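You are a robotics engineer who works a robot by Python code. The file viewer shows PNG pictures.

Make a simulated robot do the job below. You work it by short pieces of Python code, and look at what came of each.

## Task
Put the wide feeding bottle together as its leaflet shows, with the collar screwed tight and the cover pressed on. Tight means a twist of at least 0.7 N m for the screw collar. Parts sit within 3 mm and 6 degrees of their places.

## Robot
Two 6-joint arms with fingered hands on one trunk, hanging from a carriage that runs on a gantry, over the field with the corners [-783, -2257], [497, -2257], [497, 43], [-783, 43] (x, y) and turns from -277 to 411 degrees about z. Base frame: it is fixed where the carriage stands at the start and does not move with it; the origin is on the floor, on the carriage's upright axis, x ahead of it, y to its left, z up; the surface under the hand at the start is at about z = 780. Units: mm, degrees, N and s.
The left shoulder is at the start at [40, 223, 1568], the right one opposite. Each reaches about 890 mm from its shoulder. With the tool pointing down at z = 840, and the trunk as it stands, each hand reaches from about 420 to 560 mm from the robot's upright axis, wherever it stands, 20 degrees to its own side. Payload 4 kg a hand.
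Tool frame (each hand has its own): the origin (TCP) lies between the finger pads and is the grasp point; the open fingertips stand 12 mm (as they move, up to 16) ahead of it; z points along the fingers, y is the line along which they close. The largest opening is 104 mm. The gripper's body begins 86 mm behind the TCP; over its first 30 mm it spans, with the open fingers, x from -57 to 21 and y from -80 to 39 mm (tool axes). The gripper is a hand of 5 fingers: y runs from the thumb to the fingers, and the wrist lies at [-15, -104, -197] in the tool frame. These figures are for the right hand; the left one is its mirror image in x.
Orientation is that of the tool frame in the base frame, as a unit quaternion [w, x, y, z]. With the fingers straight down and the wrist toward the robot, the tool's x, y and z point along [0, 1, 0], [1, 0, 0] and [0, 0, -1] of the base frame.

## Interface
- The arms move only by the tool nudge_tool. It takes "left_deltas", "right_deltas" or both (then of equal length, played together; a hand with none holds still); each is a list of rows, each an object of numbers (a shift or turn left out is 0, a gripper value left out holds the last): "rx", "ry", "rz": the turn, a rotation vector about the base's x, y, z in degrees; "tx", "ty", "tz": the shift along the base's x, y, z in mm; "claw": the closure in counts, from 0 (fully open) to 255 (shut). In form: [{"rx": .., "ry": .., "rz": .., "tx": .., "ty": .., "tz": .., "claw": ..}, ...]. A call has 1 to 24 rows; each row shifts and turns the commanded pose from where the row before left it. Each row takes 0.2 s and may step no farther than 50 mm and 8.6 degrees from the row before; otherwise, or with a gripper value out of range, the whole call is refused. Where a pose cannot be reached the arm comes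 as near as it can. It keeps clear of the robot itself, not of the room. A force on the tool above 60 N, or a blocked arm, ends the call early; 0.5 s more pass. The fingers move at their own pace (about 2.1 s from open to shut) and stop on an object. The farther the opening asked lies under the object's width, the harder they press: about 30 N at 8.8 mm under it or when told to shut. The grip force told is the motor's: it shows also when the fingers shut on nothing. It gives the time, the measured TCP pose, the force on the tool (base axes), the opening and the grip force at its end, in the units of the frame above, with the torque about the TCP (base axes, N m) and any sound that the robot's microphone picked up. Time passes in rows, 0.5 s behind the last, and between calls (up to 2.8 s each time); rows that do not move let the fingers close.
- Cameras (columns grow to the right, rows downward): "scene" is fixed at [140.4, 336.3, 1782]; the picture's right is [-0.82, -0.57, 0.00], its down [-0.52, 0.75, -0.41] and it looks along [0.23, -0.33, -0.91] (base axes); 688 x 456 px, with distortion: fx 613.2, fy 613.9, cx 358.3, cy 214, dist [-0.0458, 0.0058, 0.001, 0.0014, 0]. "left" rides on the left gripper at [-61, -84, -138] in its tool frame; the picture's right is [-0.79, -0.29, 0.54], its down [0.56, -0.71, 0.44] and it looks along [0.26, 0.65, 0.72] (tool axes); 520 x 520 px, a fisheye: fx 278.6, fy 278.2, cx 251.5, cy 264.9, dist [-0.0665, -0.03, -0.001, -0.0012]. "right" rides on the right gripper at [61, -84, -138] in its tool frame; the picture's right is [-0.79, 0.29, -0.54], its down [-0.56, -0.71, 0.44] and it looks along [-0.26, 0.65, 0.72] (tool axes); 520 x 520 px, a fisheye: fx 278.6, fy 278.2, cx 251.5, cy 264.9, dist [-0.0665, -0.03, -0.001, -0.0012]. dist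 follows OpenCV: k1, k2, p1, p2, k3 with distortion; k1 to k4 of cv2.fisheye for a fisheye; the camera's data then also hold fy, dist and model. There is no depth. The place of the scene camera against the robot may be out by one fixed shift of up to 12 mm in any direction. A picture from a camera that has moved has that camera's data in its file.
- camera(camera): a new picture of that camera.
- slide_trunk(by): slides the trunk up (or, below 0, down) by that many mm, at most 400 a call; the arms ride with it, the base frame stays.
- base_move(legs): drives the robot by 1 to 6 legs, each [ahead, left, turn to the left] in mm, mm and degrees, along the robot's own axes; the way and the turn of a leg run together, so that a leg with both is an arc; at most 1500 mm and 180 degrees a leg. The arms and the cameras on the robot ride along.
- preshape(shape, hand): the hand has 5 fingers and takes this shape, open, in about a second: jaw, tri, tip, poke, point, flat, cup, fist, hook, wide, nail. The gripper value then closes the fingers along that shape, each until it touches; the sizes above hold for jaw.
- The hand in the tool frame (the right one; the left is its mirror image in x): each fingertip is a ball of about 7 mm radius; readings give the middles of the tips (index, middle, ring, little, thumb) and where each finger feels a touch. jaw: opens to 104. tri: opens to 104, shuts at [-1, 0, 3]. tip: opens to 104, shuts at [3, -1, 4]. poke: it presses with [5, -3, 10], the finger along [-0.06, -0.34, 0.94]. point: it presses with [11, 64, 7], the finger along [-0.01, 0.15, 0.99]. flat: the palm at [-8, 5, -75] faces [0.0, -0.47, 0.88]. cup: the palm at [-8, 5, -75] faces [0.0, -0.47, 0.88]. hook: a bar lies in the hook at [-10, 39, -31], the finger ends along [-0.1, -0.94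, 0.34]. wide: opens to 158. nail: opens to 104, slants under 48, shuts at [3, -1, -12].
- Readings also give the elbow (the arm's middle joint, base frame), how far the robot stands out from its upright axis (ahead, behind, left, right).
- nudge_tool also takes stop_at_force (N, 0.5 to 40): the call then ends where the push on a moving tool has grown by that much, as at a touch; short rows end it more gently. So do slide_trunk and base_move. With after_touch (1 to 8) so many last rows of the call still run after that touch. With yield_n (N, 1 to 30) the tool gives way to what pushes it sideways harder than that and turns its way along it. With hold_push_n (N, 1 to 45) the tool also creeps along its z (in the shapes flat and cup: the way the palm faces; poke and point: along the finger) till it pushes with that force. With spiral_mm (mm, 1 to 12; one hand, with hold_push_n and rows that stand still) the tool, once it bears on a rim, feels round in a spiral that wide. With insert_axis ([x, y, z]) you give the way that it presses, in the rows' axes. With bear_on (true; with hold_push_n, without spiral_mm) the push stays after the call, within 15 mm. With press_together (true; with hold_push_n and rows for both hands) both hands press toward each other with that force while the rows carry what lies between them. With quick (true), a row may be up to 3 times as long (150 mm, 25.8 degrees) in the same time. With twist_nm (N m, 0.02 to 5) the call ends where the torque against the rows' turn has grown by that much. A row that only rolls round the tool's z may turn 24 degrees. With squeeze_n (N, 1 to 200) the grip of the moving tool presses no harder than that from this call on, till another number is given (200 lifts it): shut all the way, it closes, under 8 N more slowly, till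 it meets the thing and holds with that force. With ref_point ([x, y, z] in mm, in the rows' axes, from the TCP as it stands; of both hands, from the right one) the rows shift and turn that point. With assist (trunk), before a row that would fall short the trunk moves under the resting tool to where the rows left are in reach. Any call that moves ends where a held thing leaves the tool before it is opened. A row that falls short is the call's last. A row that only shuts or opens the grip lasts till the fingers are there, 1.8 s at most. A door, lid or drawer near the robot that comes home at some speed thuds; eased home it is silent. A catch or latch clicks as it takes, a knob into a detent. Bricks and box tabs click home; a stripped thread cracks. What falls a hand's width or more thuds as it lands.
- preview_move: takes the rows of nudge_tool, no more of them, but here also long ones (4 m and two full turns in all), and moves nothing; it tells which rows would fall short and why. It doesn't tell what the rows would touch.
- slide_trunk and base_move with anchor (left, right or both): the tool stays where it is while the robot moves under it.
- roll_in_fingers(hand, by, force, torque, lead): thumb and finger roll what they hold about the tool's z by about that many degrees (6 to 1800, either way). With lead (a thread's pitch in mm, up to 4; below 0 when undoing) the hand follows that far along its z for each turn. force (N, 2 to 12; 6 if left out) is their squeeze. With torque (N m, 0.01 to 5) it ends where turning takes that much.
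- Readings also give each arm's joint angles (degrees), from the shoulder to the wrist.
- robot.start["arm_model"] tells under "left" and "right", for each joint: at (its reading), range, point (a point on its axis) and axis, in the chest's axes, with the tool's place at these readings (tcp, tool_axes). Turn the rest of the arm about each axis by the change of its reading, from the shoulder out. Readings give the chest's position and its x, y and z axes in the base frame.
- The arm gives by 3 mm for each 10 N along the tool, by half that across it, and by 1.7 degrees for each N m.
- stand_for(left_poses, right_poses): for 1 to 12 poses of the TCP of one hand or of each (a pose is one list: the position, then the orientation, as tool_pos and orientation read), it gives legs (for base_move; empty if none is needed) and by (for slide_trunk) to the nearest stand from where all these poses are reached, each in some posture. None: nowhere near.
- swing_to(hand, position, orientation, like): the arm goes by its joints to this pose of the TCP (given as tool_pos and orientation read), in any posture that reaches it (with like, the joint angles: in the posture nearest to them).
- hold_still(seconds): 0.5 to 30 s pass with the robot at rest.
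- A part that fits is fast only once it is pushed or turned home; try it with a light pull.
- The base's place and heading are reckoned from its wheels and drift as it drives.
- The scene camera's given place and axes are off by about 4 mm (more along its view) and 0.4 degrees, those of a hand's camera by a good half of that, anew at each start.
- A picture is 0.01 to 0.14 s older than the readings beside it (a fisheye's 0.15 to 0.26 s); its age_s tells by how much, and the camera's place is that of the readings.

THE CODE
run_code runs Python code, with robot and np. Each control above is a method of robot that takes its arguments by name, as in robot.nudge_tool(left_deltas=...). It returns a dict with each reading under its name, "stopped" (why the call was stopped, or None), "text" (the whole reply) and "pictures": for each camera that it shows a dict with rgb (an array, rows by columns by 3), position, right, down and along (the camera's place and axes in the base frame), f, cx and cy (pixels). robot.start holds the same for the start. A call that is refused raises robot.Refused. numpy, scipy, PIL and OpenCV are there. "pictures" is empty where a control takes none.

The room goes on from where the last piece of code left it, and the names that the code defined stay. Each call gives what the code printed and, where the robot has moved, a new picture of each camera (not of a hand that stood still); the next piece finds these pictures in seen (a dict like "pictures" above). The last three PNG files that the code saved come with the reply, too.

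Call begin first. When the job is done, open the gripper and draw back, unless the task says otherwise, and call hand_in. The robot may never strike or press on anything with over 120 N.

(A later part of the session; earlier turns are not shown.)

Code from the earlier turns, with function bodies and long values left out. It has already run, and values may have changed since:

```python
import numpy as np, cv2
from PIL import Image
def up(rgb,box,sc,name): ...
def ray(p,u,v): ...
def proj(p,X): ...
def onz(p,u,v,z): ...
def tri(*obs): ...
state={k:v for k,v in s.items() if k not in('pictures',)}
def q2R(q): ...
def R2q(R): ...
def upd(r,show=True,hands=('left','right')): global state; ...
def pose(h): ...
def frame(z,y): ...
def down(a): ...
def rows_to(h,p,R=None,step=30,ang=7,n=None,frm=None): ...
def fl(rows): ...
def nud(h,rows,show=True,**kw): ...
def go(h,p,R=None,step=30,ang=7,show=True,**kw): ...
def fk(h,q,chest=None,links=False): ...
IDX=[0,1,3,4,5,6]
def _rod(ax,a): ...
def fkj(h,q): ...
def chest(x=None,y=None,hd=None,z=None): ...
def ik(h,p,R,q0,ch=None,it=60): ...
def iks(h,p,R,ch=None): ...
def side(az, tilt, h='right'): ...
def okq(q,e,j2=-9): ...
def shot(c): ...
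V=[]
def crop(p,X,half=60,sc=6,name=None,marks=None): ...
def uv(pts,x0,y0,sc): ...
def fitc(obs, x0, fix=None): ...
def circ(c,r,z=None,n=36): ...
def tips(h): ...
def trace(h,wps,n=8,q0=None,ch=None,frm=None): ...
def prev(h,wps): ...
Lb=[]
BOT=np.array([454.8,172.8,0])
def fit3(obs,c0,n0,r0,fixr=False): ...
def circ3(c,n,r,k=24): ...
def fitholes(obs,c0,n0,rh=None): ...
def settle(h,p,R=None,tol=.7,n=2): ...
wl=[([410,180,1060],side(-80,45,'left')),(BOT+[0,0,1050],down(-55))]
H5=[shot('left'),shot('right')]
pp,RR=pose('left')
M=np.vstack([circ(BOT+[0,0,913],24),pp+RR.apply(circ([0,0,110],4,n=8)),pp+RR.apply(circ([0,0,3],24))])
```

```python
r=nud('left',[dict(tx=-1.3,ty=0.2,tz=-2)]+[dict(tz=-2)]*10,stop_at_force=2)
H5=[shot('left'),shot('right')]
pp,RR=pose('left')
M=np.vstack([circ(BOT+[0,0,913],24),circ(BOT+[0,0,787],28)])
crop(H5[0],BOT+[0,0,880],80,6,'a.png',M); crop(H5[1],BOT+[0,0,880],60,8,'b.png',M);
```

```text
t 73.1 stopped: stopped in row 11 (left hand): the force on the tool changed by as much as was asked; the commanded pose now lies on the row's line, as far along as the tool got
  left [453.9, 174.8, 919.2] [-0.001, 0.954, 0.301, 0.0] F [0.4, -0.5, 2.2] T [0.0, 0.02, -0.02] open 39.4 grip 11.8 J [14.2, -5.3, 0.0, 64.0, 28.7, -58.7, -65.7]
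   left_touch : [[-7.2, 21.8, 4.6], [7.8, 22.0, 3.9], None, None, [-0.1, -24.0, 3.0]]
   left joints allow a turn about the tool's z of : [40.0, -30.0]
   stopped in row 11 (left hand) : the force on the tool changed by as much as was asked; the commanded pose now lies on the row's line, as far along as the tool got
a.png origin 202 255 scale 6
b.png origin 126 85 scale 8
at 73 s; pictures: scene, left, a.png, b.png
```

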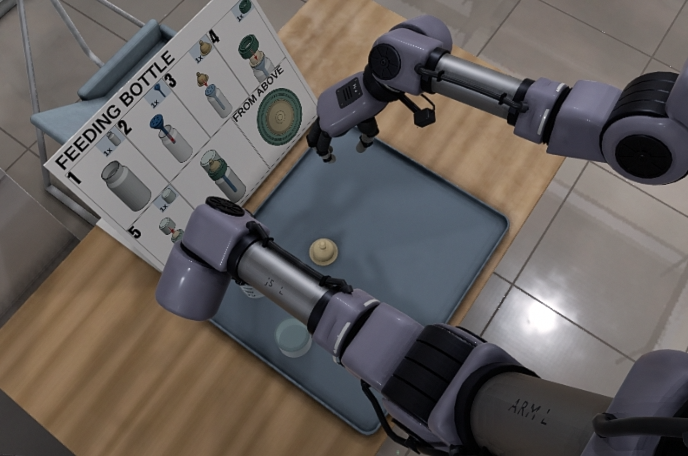

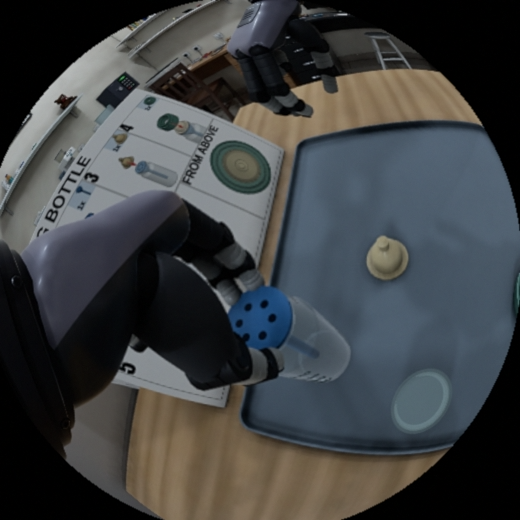

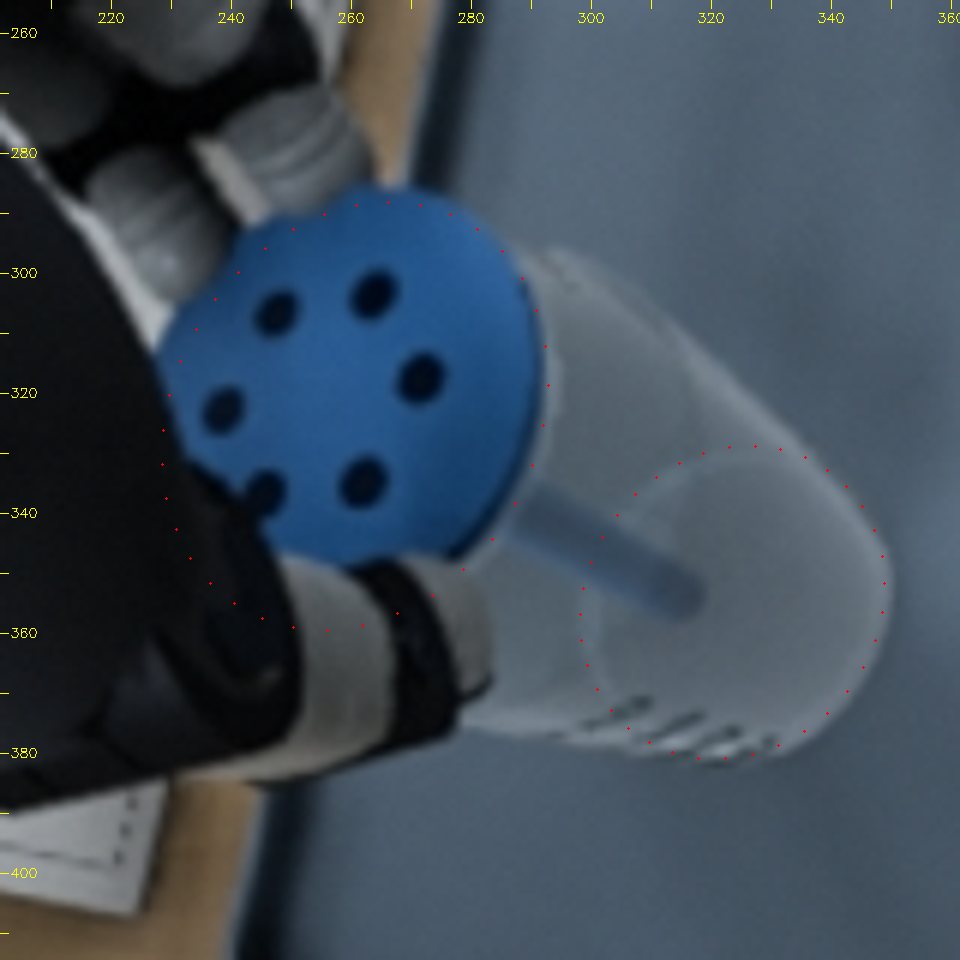

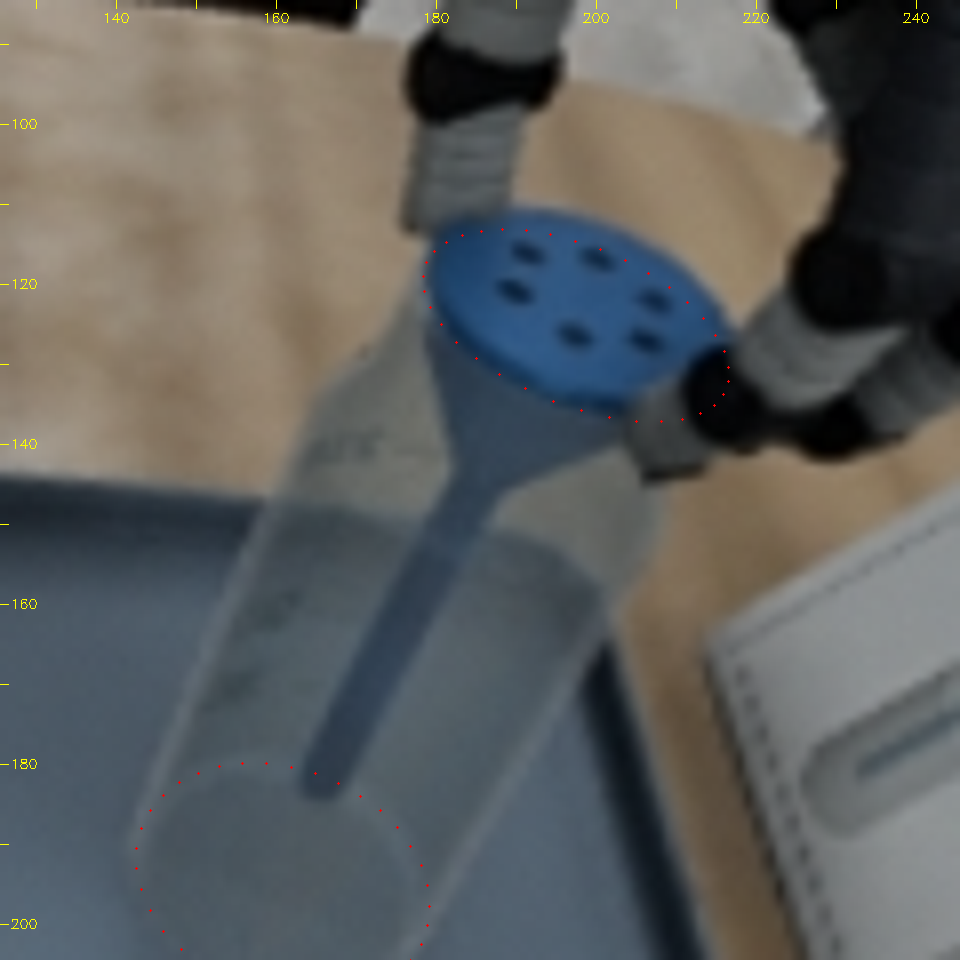

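```python
r=nud('left',[dict(claw=140)],show=False)
r=nud('left',[dict(claw=95),{}])
r=nud('left',[dict(tz=10)]*5)
H6=[shot('left'),shot('right')]
M=np.vstack([circ(BOT+[0,0,915],24),circ(BOT+[0,0,787],28)])
crop(H6[0],BOT+[0,0,880],80,6,'a.png',M); crop(H6[1],BOT+[0,0,880],60,8,'b.png',M);
```

```text
t 75.9 stopped: None
  left [453.8, 174.9, 918.9] [-0.001, 0.954, 0.301, -0.001] F [-1.1, 0.6, -0.6] T [0.01, 0.01, 0.0] open 65.6 grip 0.0 J [14.2, -5.3, 0.0, 63.9, 28.8, -58.6, -65.8]
   left_mean force : [-0.29, 0.03, -0.07]
   right_mean force : [0.15, -0.12, 0.45]
   left joints allow a turn about the tool's z of : [40.0, -30.0]
t 77.4 stopped: None
  left [454.8, 174.8, 970.2] [0.0, 0.954, 0.301, 0.0] F [0.4, -0.2, -0.5] T [0.01, -0.02, 0.02] open 65.6 grip 0.1 J [11.3, -6.2, 0.0, 77.1, 25.4, -67.8, -60.4]
   left joints allow a turn about the tool's z of : [70.0, -20.0]
a.png origin 228 264 scale 6
b.png origin 125 85 scale 8
at 77 s; pictures: scene, left, a.png, b.png
```

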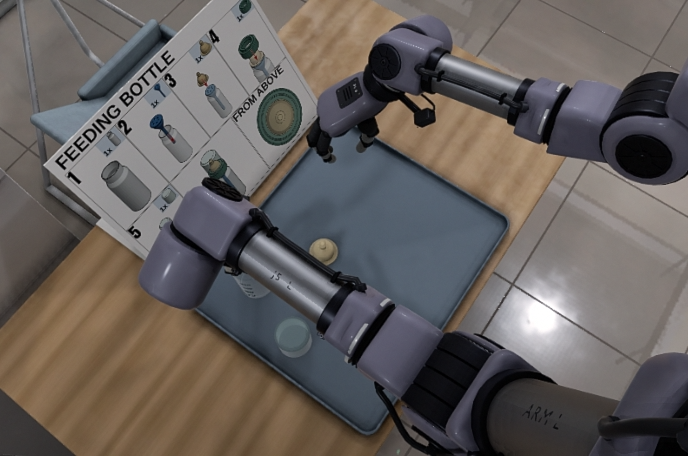

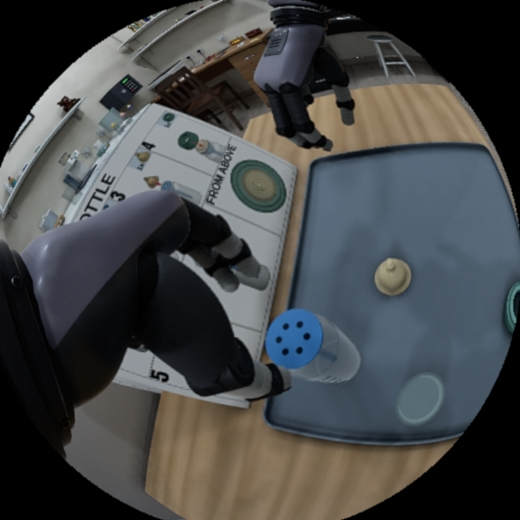

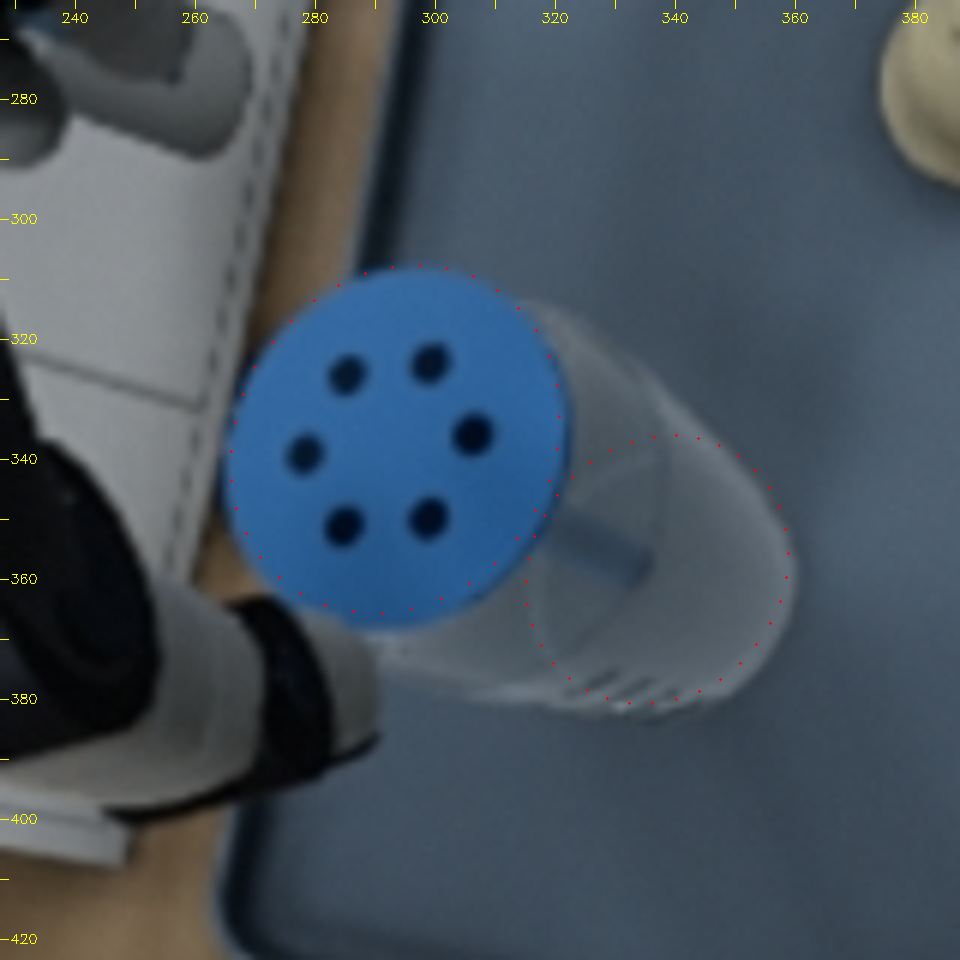

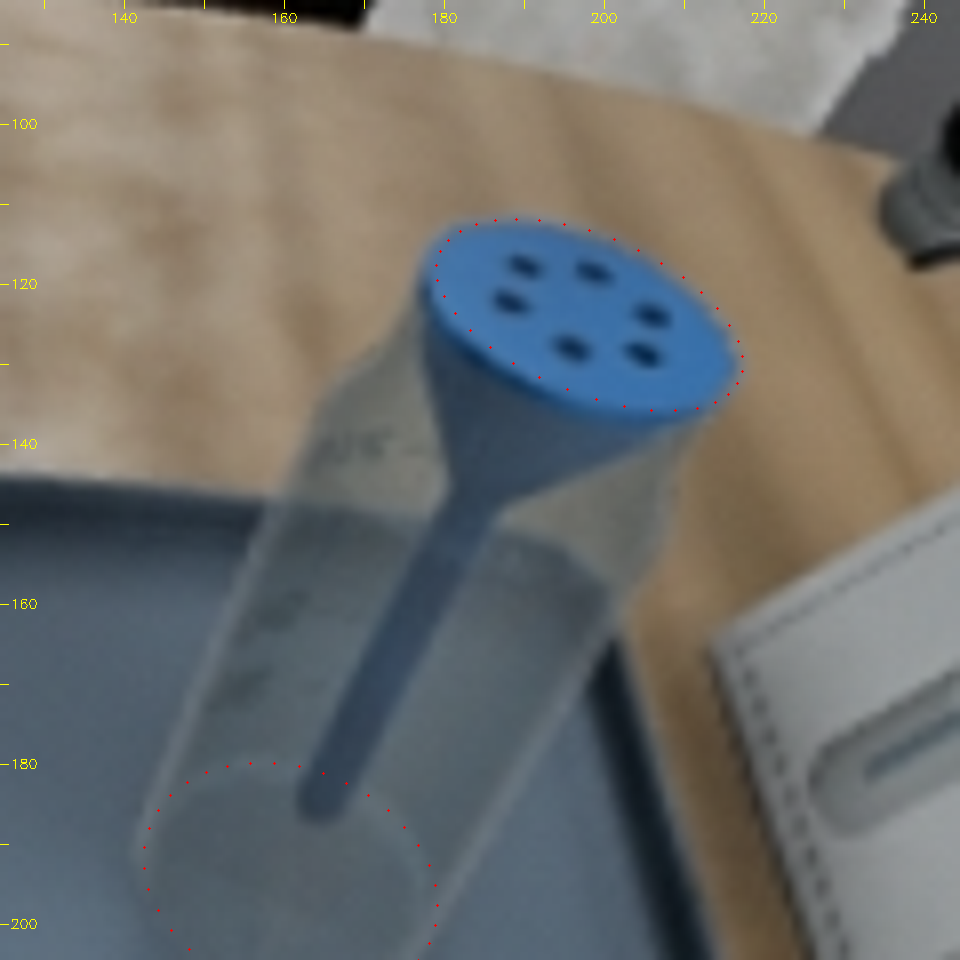

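```python
TE=np.array([399,72,800.])
ims=[crop(p,TE,30,10) for p in (V[2],Lb[1],H6[0],H6[1])]
for p in (V[2],Lb[1],H6[0],H6[1]): u,v=proj(p,TE)[0]; print(int(u-30),int(v-30))
Image.fromarray(np.vstack([np.hstack(ims[:2]),np.hstack(ims[2:])])).save('a.png')
```

```text
91 80
363 174
356 245
101 222
at 77 s; pictures: a.png
```

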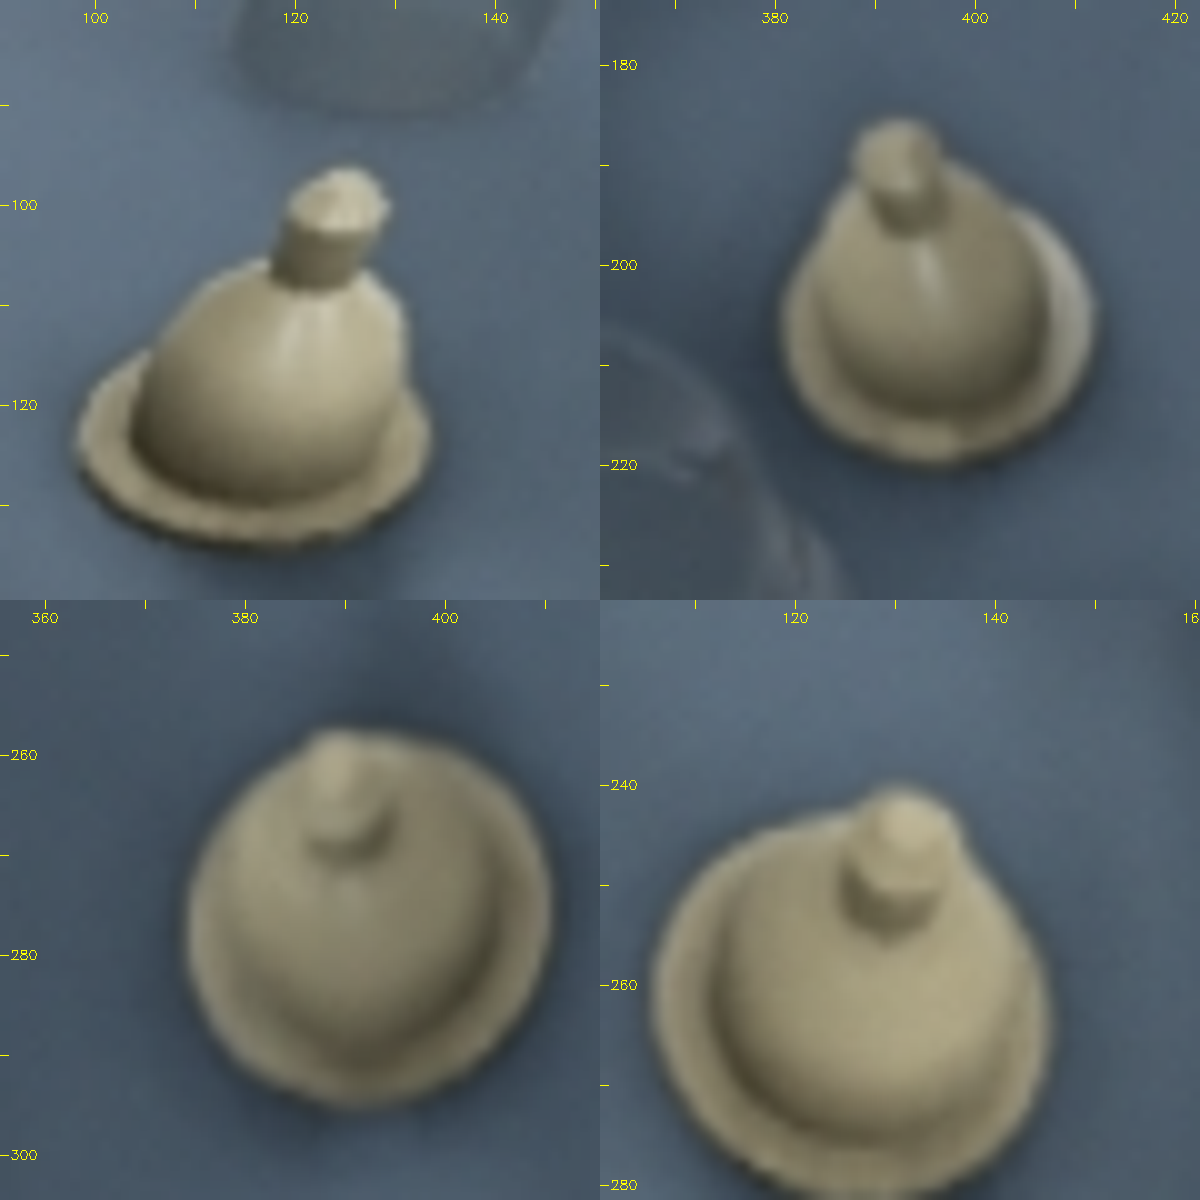

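```python
o1=lambda l:(V[2],uv(l,91,80,10)); o2=lambda l:(Lb[1],uv([(a-600,b) for a,b in l],363,174,10)); o3=lambda l:(H6[0],uv([(a,b-600) for a,b in l],356,245,10)); o4=lambda l:(H6[1],uv([(a-600,b-600) for a,b in l],101,222,10))
fl_=[o1([(78,440),(110,378),(130,505),(260,542),(380,505),(430,435)]),o2([(782,320),(820,415),(930,463),(1050,410),(1094,315),(1050,222)]),o3([(187,935),(230,1050),(365,1105),(490,1045),(552,910),(500,782),(215,825)]),o4([(652,1005),(700,885),(780,828),(700,1135),(1010,1130),(1051,1020)])]
print('flange',fitc(fl_,[399,72,787,24]),'left only',fitc(fl_[1:3],[399,72,787,24]),'right only',fitc([fl_[0],fl_[3]],[399,72,787,24]))
db=[o1([(132,435),(170,485),(260,505),(340,485),(385,440)]),o2([(822,340),(860,400),(930,420),(1010,390),(1048,320)]),o4([(710,1000),(750,1100),(860,1148),(960,1115)])]
print('dome base',fitc(db,[399,72,787,18]))
print('nipple base',fitc([o1([(272,275),(315,292),(358,278)]),o2([(875,215),(910,237),(947,212)]),o3([(305,835),(345,862),(392,825)]),o4([(840,895),(885,935),(938,905)])],[399,72,810,6]))
print('tip',tri(*[(o[0],*o[1][0]) for o in (o1([(347,182)]),o2([(893,142)]),o3([(333,765)]),o4([(906,820)]))]))
print('shoulder',tri(*[(o[0],*o[1][0]) for o in (o1([(337,208)]),o2([(897,163)]),o4([(897,848)]))]))
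TEAT=np.array([397,72,0.])
for a in (-45,-60,-90): print(a,iks('left',TEAT+[0,0,800],down(a)))
for a in (45,60,90): print('R',a,iks('right',TEAT+[0,0,800],down(a)))
```

```text
flange (array([393.4,  66.2, 786.4,  24.8]), 0.92) left only (array([393.3,  67.5, 789. ,  24.9]), 0.88) right only (array([394. ,  67.6, 784.7,  24.5]), 0.71)
dome base (array([394.1,  65.8, 786.4,  17.6]), 0.72)
nipple base (array([393.4,  65.9, 811.7,   5.6]), 0.85)
tip (array([393.2,  66.3, 826. ]), [1.2, 1.1, 0.5, 1.5])
shoulder (array([393.4,  66.1, 821.6]), [0.8, 1.0, 1.2])
-45 []
-60 []
-90 []
R 45 []
R 60 []
R 90 []
at 77 s; pictures: none, as the robot has not moved
```

```python
TEAT=np.array([393.4,66.3,0.])
r=go('right',[380,-230,1040],down(35),step=30)
for (bx,by,hd,cz) in [(-38,40,0,1500),(-38,-50,0,1500),(-38,-70,0,1500),(-38,40,-14,1500),(-38,-70,0,1480)]:
    ch=chest(bx,by,hd,cz); print(bx,by,hd,cz)
    for a in (-55,-75):
        print('  ',a,[list(map(int,q[IDX])) for q in iks('left',TEAT+[0,0,800],down(a),ch)],[list(map(int,q[IDX])) for q in iks('left',TEAT+[0,0,960],down(a),ch)],[list(map(int,q[IDX])) for q in iks('left',BOT+[0,0,930],down(a),ch)])
```

```text
t 79.5 stopped: None
  right [380.9, -228.2, 1041.5] [-0.003, 0.463, 0.886, -0.001] F [-0.3, 0.5, -0.6] T [-0.05, -0.01, -0.01] open 34.3 grip 0.1 J [-7.7, 12.4, 0.0, 108.7, 31.9, -69.0, -32.5]
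   right joints allow a turn about the tool's z of : [70.0, -80.0]
-38 40 0 1500
   -55 [[9, -16, 56, 19, -45, -66], [10, -5, 42, -138, 37, 95]] [[0, -7, 88, -155, 68, 118]] [[10, -6, 83, 23, -72, -58], [11, 6, 69, -138, 63, 111]]
   -75 [[16, -14, 48, 26, -55, -85], [18, -4, 31, -135, 47, 75]] [[6, -22, 90, 13, -86, -74], [6, -5, 80, -149, 78, 101]] [[16, -4, 75, 31, -82, -75], [18, 6, 59, -135, 73, 91]]
-38 -50 0 1500
   -55 [[7, -7, 62, 29, -51, -70], [8, 2, 45, -128, 43, 89]] [[0, -12, 100, 18, -79, -57], [0, 6, 88, -142, 69, 118]] [[10, 5, 83, 36, -73, -59], [12, 16, 64, -127, 63, 105]]
   -75 [[14, -5, 54, 34, -62, -89], [16, 3, 34, -128, 53, 71]] [[5, -8, 95, 26, -90, -72], [6, 6, 80, -137, 79, 99]] [[17, 6, 74, 42, -83, -78], [19, 16, 54, -125, 74, 85]]
-38 -70 0 1500
   -55 [[7, -4, 63, 32, -52, -71], [8, 4, 45, -126, 44, 88]] [[0, -8, 101, 22, -80, -56], [0, 9, 88, -138, 68, 118]] [[10, 8, 82, 39, -73, -59], [12, 18, 63, -124, 63, 103]]
   -75 [[14, -3, 54, 36, -63, -90], [16, 5, 34, -126, 54, 69]] [[5, -5, 95, 30, -90, -71], [6, 9, 80, -134, 79, 99]] [[17, 9, 73, 45, -83, -79], [19, 17, 53, -124, 75, 83]]
-38 40 -14 1500
   -55 [[0, -8, 70, 23, -44, -56], [1, 3, 55, -131, 36, 104]] [[-6, -13, 106, 12, -72, -46], [-5, 7, 96, -146, 63, 133]] [[-1, 8, 95, 33, -66, -44], [0, 21, 78, -127, 55, 122]]
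   -75 [[5, -5, 65, 32, -56, -76], [7, 4, 47, -127, 47, 84]] [[-1, -8, 102, 23, -83, -61], [0, 8, 89, -137, 72, 113]] [[4, 11, 90, 43, -76, -63], [5, 21, 70, -121, 67, 100]]
-38 -70 0 1480
   -55 [[5, -5, 69, 30, -56, -68], [6, 5, 52, -129, 47, 93]] [[0, -9, 104, 21, -83, -55], [0, 9, 91, -139, 71, 120]] [[10, 8, 86, 39, -76, -57], [11, 19, 67, -125, 66, 107]]
   -75 [[11, -3, 61, 35, -67, -86], [13, 5, 43, -129, 58, 75]] [[5, -5, 99, 29, -93, -70], [6, 9, 83, -134, 82, 101]] [[17, 9, 78, 45, -86, -76], [18, 18, 57, -124, 77, 86]]
at 79 s; pictures: scene, right
```

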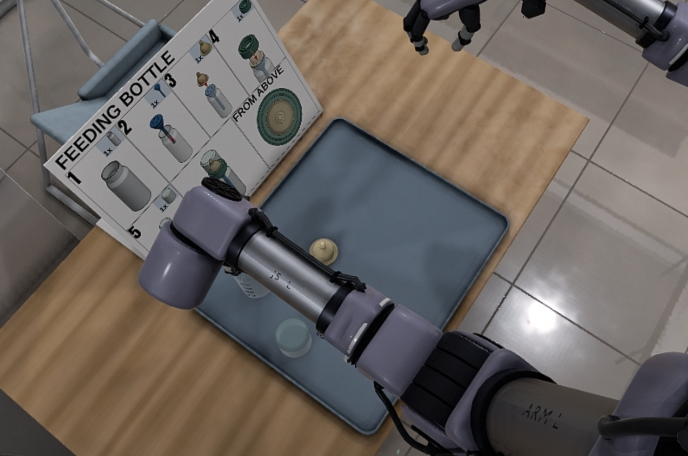

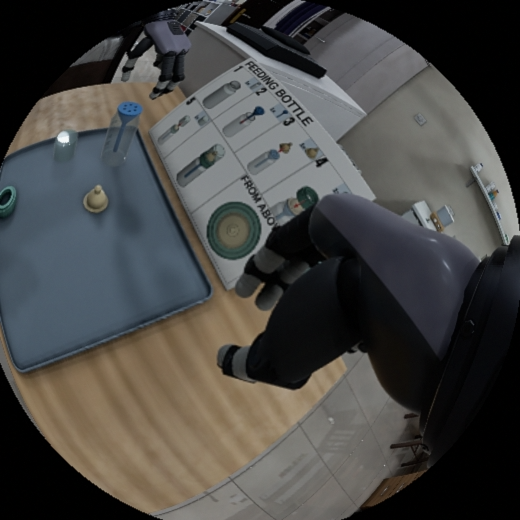

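```python
r=go('left',[400,250,1045],down(-60),show=False)
r=upd(robot.base_move(legs=[[0,-120,0]]),False)
r=upd(robot.slide_trunk(by=-67)); print(state['chest position'],state['robot x, y, heading'])
T=[shot('left')]
r=go('left',[385,85,880],down(-62)); T.append(shot('left'))
M=np.vstack([circ(TEAT+[0,0,786.4],24.5),TEAT+[0,0,826],circ(BOT+[0,0,915],24.3)])
crop(T[0],TEAT+[0,0,800],50,9,'a.png',M);crop(T[1],TEAT+[0,0,800],50,9,'b.png',M);
```

```text
t 83.6 stopped: None
  left [400.1, 129.7, 979.3] [0.0, 0.965, 0.261, 0.001] F [0.2, -0.1, 0.0] T [-0.01, 0.03, -0.01] open 65.2 grip 0.1 J [2.1, 5.8, 0.0, 102.4, 37.1, -83.9, -56.5]
  right [381.3, -349.4, 974.7] [-0.003, 0.461, 0.887, 0.0] F [-0.2, -0.4, -1.2] T [0.01, -0.04, -0.01] open 34.3 grip 0.1 J [-7.7, 12.4, 0.0, 108.8, 31.8, -69.2, -32.4]
[-38.0, -80.8, 1501.3] [-36.4, -83.4, 0.1]
t 84.8 stopped: None
  left [384.7, 86.2, 880.0] [0.001, 0.971, 0.241, -0.001] F [-0.1, -0.9, -0.4] T [0.0, 0.01, 0.04] open 65.2 grip 0.2 J [2.1, -1.4, 0.0, 85.0, 32.8, -71.4, -68.7]
   left joints allow a turn about the tool's z of : [120.0, -40.0]
a.png origin 295 261 scale 9
b.png origin 245 276 scale 9
at 85 s; pictures: scene, right, left, a.png, b.png
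```

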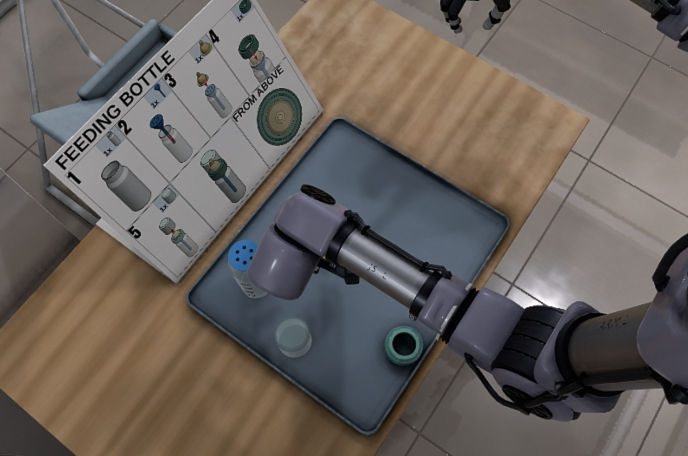

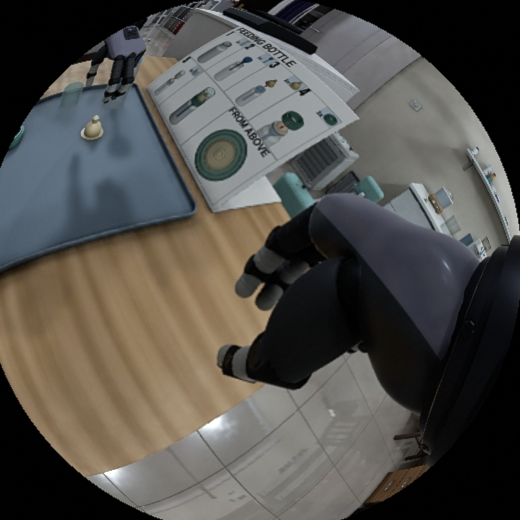

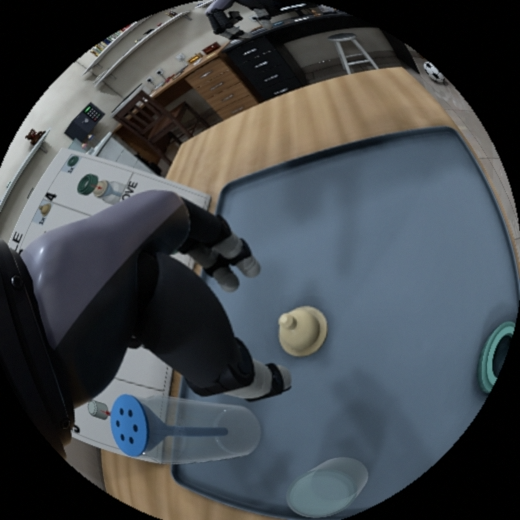

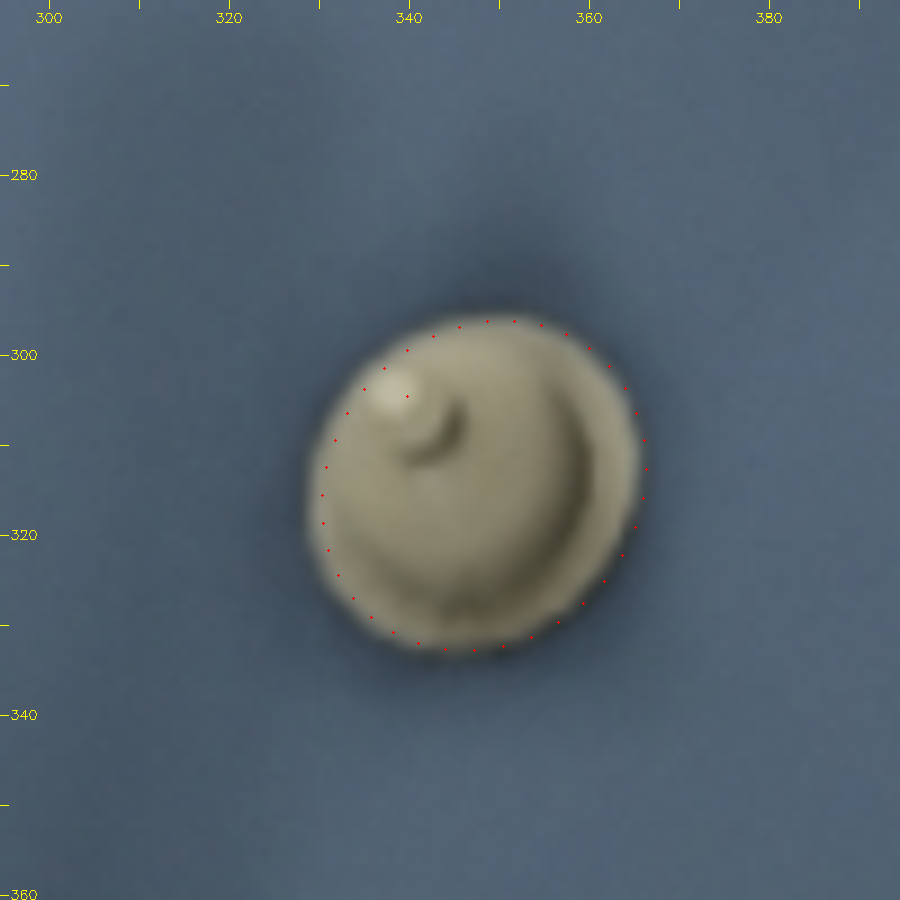

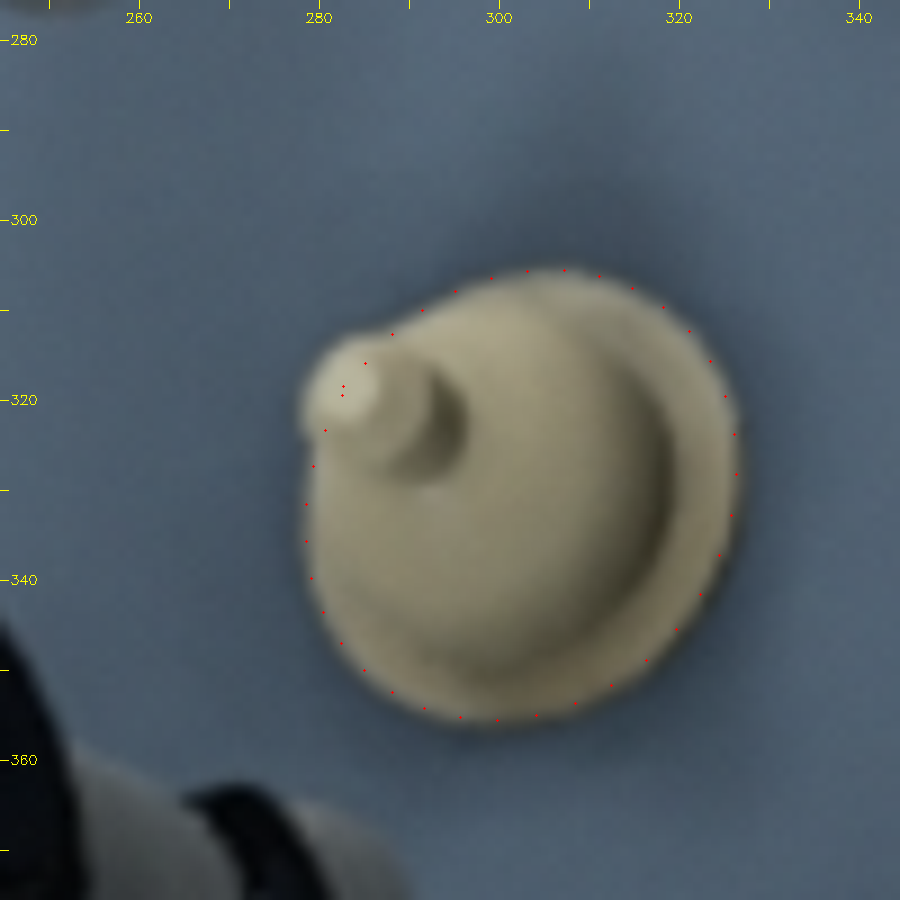

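```python
RT=down(-60)
r=nud('left',[dict(claw=125)],show=False)
tg=TEAT+[0,0,801]-RT.apply([0.3,0,0])
r=go('left',tg+[0,0,40],RT,step=15,show=False)
r=go('left',tg,RT,step=8,stop_at_force=3)
p=shot('left'); pp,RR=pose('left'); print(RR.inv().apply(TEAT+[0,0,797]-pp),state['left_fingertips'])
M=np.vstack([circ(TEAT+[0,0,786.4],24.5),TEAT+[0,0,826],tips('left')[[0,1,4]]])
crop(p,TEAT+[0,0,800],70,6,'a.png',M);
```

```text
t 89.8 stopped: None
  left [393.1, 66.8, 803.0] [0.0, 0.965, 0.261, 0.001] F [0.0, 0.4, 0.3] T [0.01, 0.02, 0.01] open 52.4 grip 0.0 J [8.6, -3.2, 0.0, 62.1, 34.9, -55.9, -76.2]
   left joints allow a turn about the tool's z of : [40.0, -40.0]
[-4.51704963e-03  5.79918187e-01  6.00030620e+00] [[-8.8, 34.2, 4.8], [10.2, 33.1, 4.6], [25.6, -7.5, -54.2], [42.3, -7.7, -60.4], [-0.5, -34.2, 2.8]]
a.png origin 184 253 scale 6
at 90 s; pictures: scene, left, a.png
```

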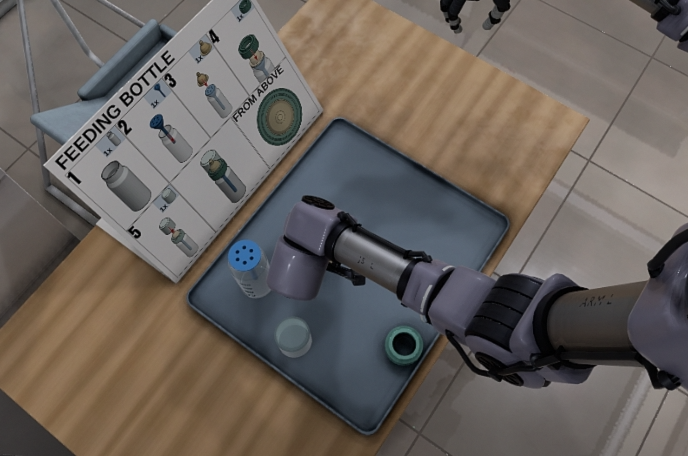

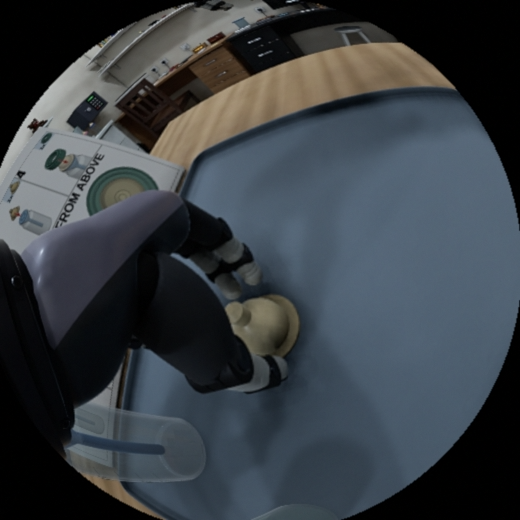

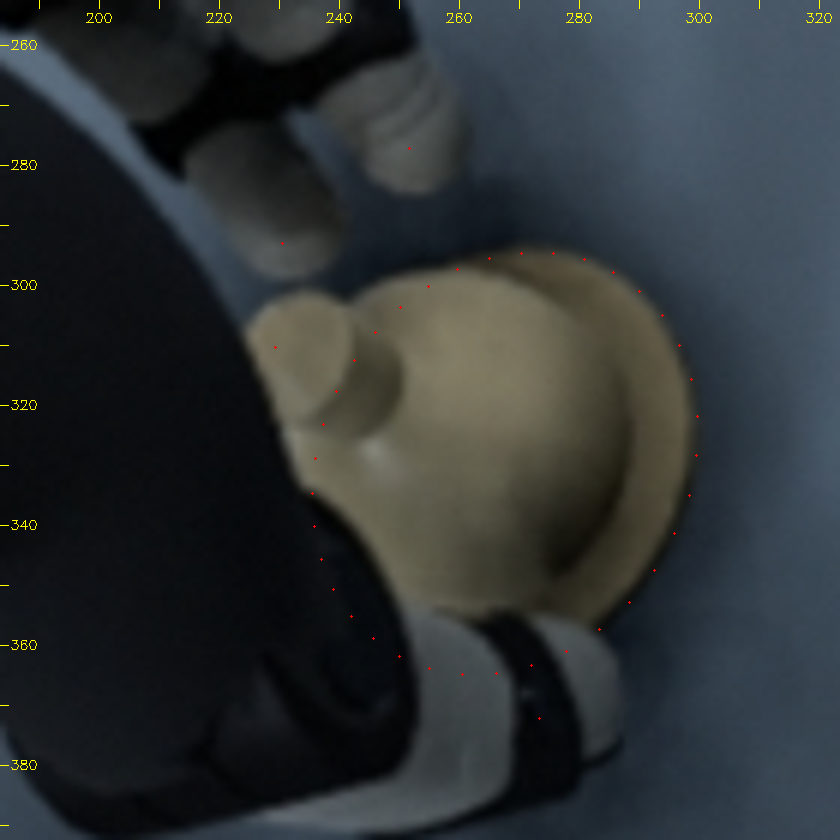

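```python
r=nud('left',[dict(tz=-1.5)]*2,stop_at_force=2)
r=nud('left',[dict(claw=255),{},{},{},{}],squeeze_n=6); print(state['left_fingertips'])
pg,Rg=pose('left')
r=nud('left',[dict(tz=6)]*4)
p=shot('left'); pp,RR=pose('left')
loc=Rg.inv().apply(np.vstack([circ(TEAT+[0,0,786.4],24.5),TEAT+[0,0,826]])-pg)
crop(p,pp,70,6,'a.png',pp+RR.apply(loc));
```

```text
t 90.6 stopped: None
  left [394.4, 67.2, 798.9] [0.0, 0.965, 0.262, 0.001] F [-0.2, 0.6, 0.4] T [0.01, 0.0, 0.02] open 52.4 grip 0.1 J [9.0, -3.1, 0.0, 61.2, 35.2, -55.4, -76.6]
   left joints allow a turn about the tool's z of : [40.0, -40.0]
t 92.7 stopped: None
  left [394.1, 67.2, 798.9] [0.0, 0.965, 0.261, 0.001] F [-0.2, -0.4, -0.2] T [0.0, -0.01, 0.01] open 26.4 grip 5.8 J [9.0, -3.1, 0.0, 61.3, 35.1, -55.4, -76.6]
   left_mean force : [0.15, -0.14, 0.13]
   left_touch : [[-4.5, 15.1, 4.6], [7.5, 14.5, 4.2], None, None, [0.3, -19.8, 3.5]]
   right_mean force : [0.2, -0.1, 0.0]
   left joints allow a turn about the tool's z of : [40.0, -40.0]
[[-6.3, 19.7, 5.0], [9.9, 20.2, 3.1], [26.6, -8.3, -63.1], [41.9, -8.7, -67.2], [-0.1, -25.0, 3.2]]
t 93.9 stopped: None
  left [393.5, 66.1, 824.5] [0.0, 0.965, 0.261, 0.002] F [-0.4, 0.4, -0.1] T [-0.01, 0.01, 0.02] open 26.3 grip 5.7 J [6.3, -3.6, 0.0, 69.5, 32.6, -59.9, -72.9]
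   left_touch : [[-5.1, 15.3, 5.6], [8.3, 14.5, 3.5], None, None, [0.2, -19.3, 3.3]]
   left joints allow a turn about the tool's z of : [60.0, -40.0]
a.png origin 185 253 scale 6
at 94 s; pictures: scene, left, a.png
```

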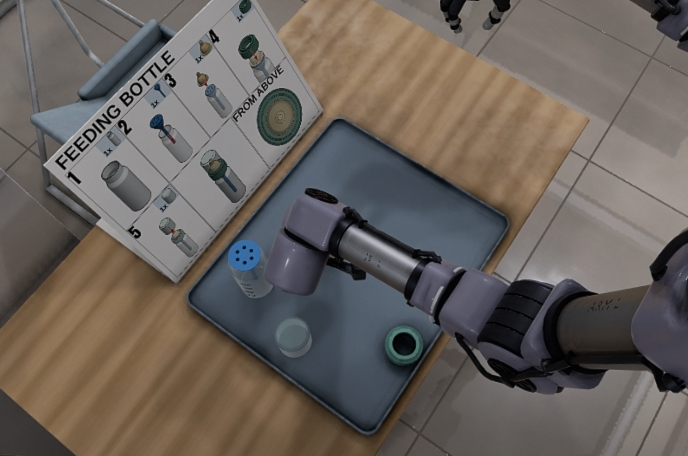

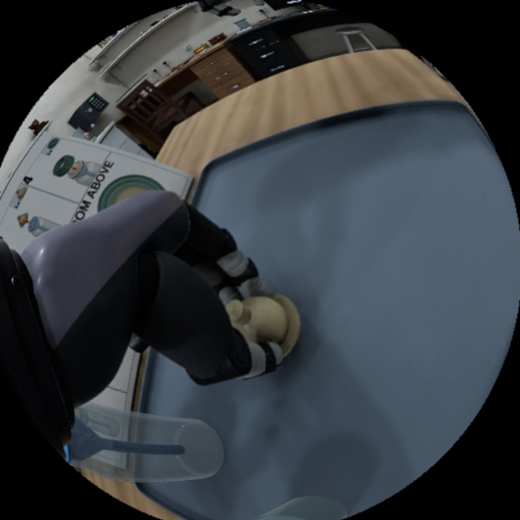

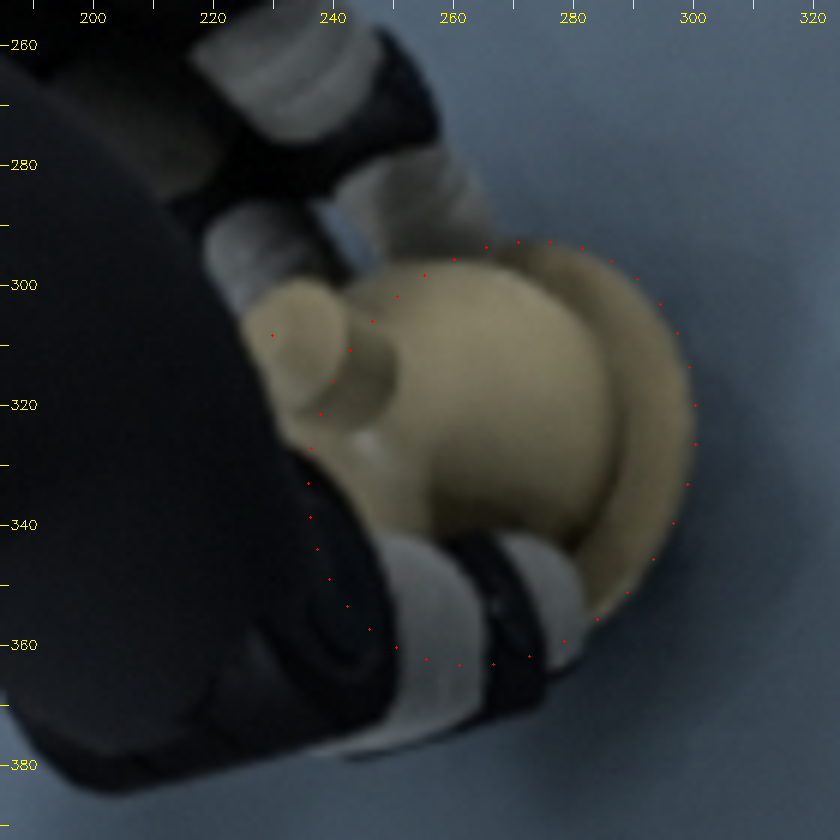

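```python
tl=Rg.inv().apply(TEAT+[0,0,786.4]-pg); print(tl)
r=go('left',[393,75,975],RT,step=20,show=False)
r=go('left',[425,135,985],RT,step=20,show=False); T2=[shot('left')]
r=go('left',BOT+[0,0,975]-RT.apply([tl[0],tl[1],0]),RT,step=15); T2.append(shot('left'))
pp,RR=pose('left')
crop(T2[0],BOT+[0,0,915],60,7,'a.png',circ(BOT+[0,0,915],24.3));
crop(T2[1],BOT+[0,0,935],70,6,'b.png',np.vstack([pp+RR.apply(loc),circ(BOT+[0,0,915],24.3)]));
```

```text
[-1.08236088  0.41793141 12.49815299]
t 98.7 stopped: None
  left [454.7, 173.6, 973.7] [0.001, 0.966, 0.26, 0.001] F [0.0, -0.1, -0.5] T [0.05, -0.02, -0.02] open 26.2 grip 6.1 J [11.7, 11.2, 0.0, 88.7, 43.0, -81.3, -59.8]
   left_touch : [[-4.9, 14.8, 5.0], [8.1, 14.9, 3.6], None, None, [-0.1, -19.6, 4.6]]
   left joints allow a turn about the tool's z of : [110.0, -90.0]
a.png origin 202 325 scale 7
b.png origin 214 266 scale 6
at 99 s; pictures: scene, left, a.png, b.png
```

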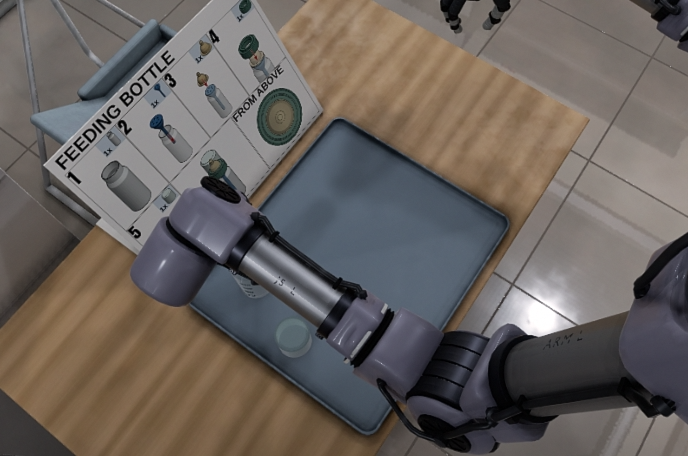

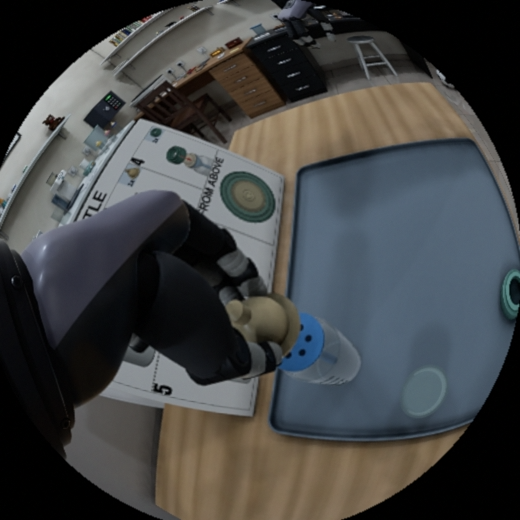

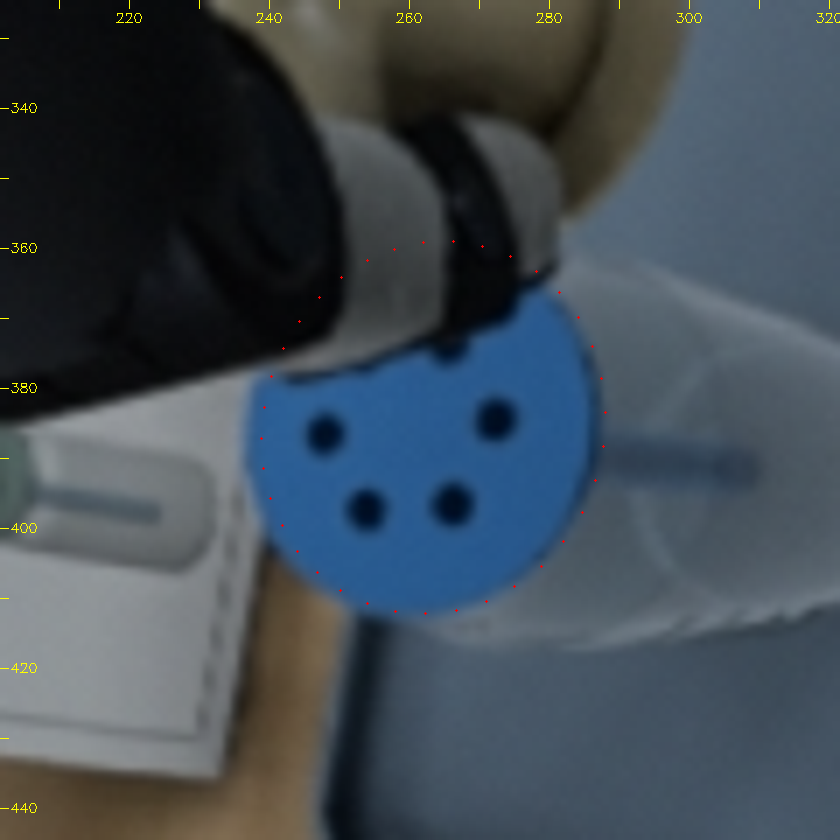

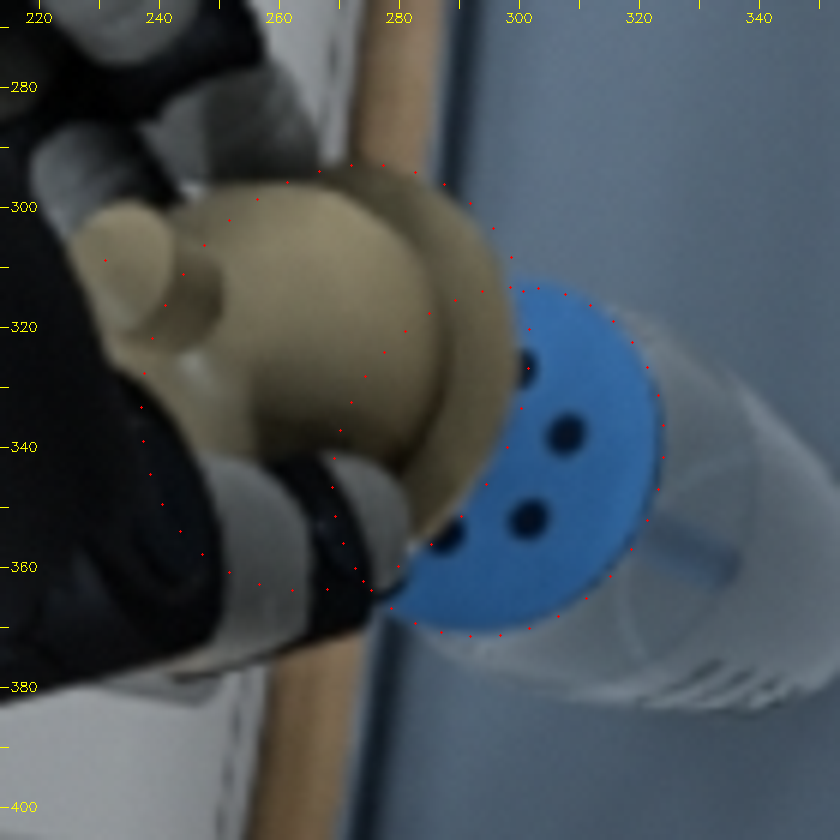

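```python
tg=BOT+[0,0,937]-RT.apply([tl[0],tl[1],0]); print(tg)
r=go('left',tg,RT,step=6,stop_at_force=2)
p=shot('left'); pp,RR=pose('left')
crop(p,BOT+[0,0,915],50,9,'b.png',np.vstack([pp+RR.apply(loc),circ(BOT+[0,0,915],24.3)]));
```

```text
[455.52838631 173.70311966 937.        ]
t 100.6 stopped: None
  left [454.5, 173.8, 936.2] [-0.004, 0.967, 0.256, -0.001] F [-0.9, -0.1, 0.2] T [-0.02, 0.0, 0.0] open 26.2 grip 6.1 J [12.8, 10.1, 0.0, 81.0, 42.5, -77.1, -64.7]
   left_touch : [[-4.8, 14.7, 4.8], [7.7, 14.9, 4.2], None, None, [0.5, -19.5, 3.6]]
   left joints allow a turn about the tool's z of : [80.0, -100.0]
b.png origin 220 279 scale 9
at 101 s; pictures: scene, left, b.png
```

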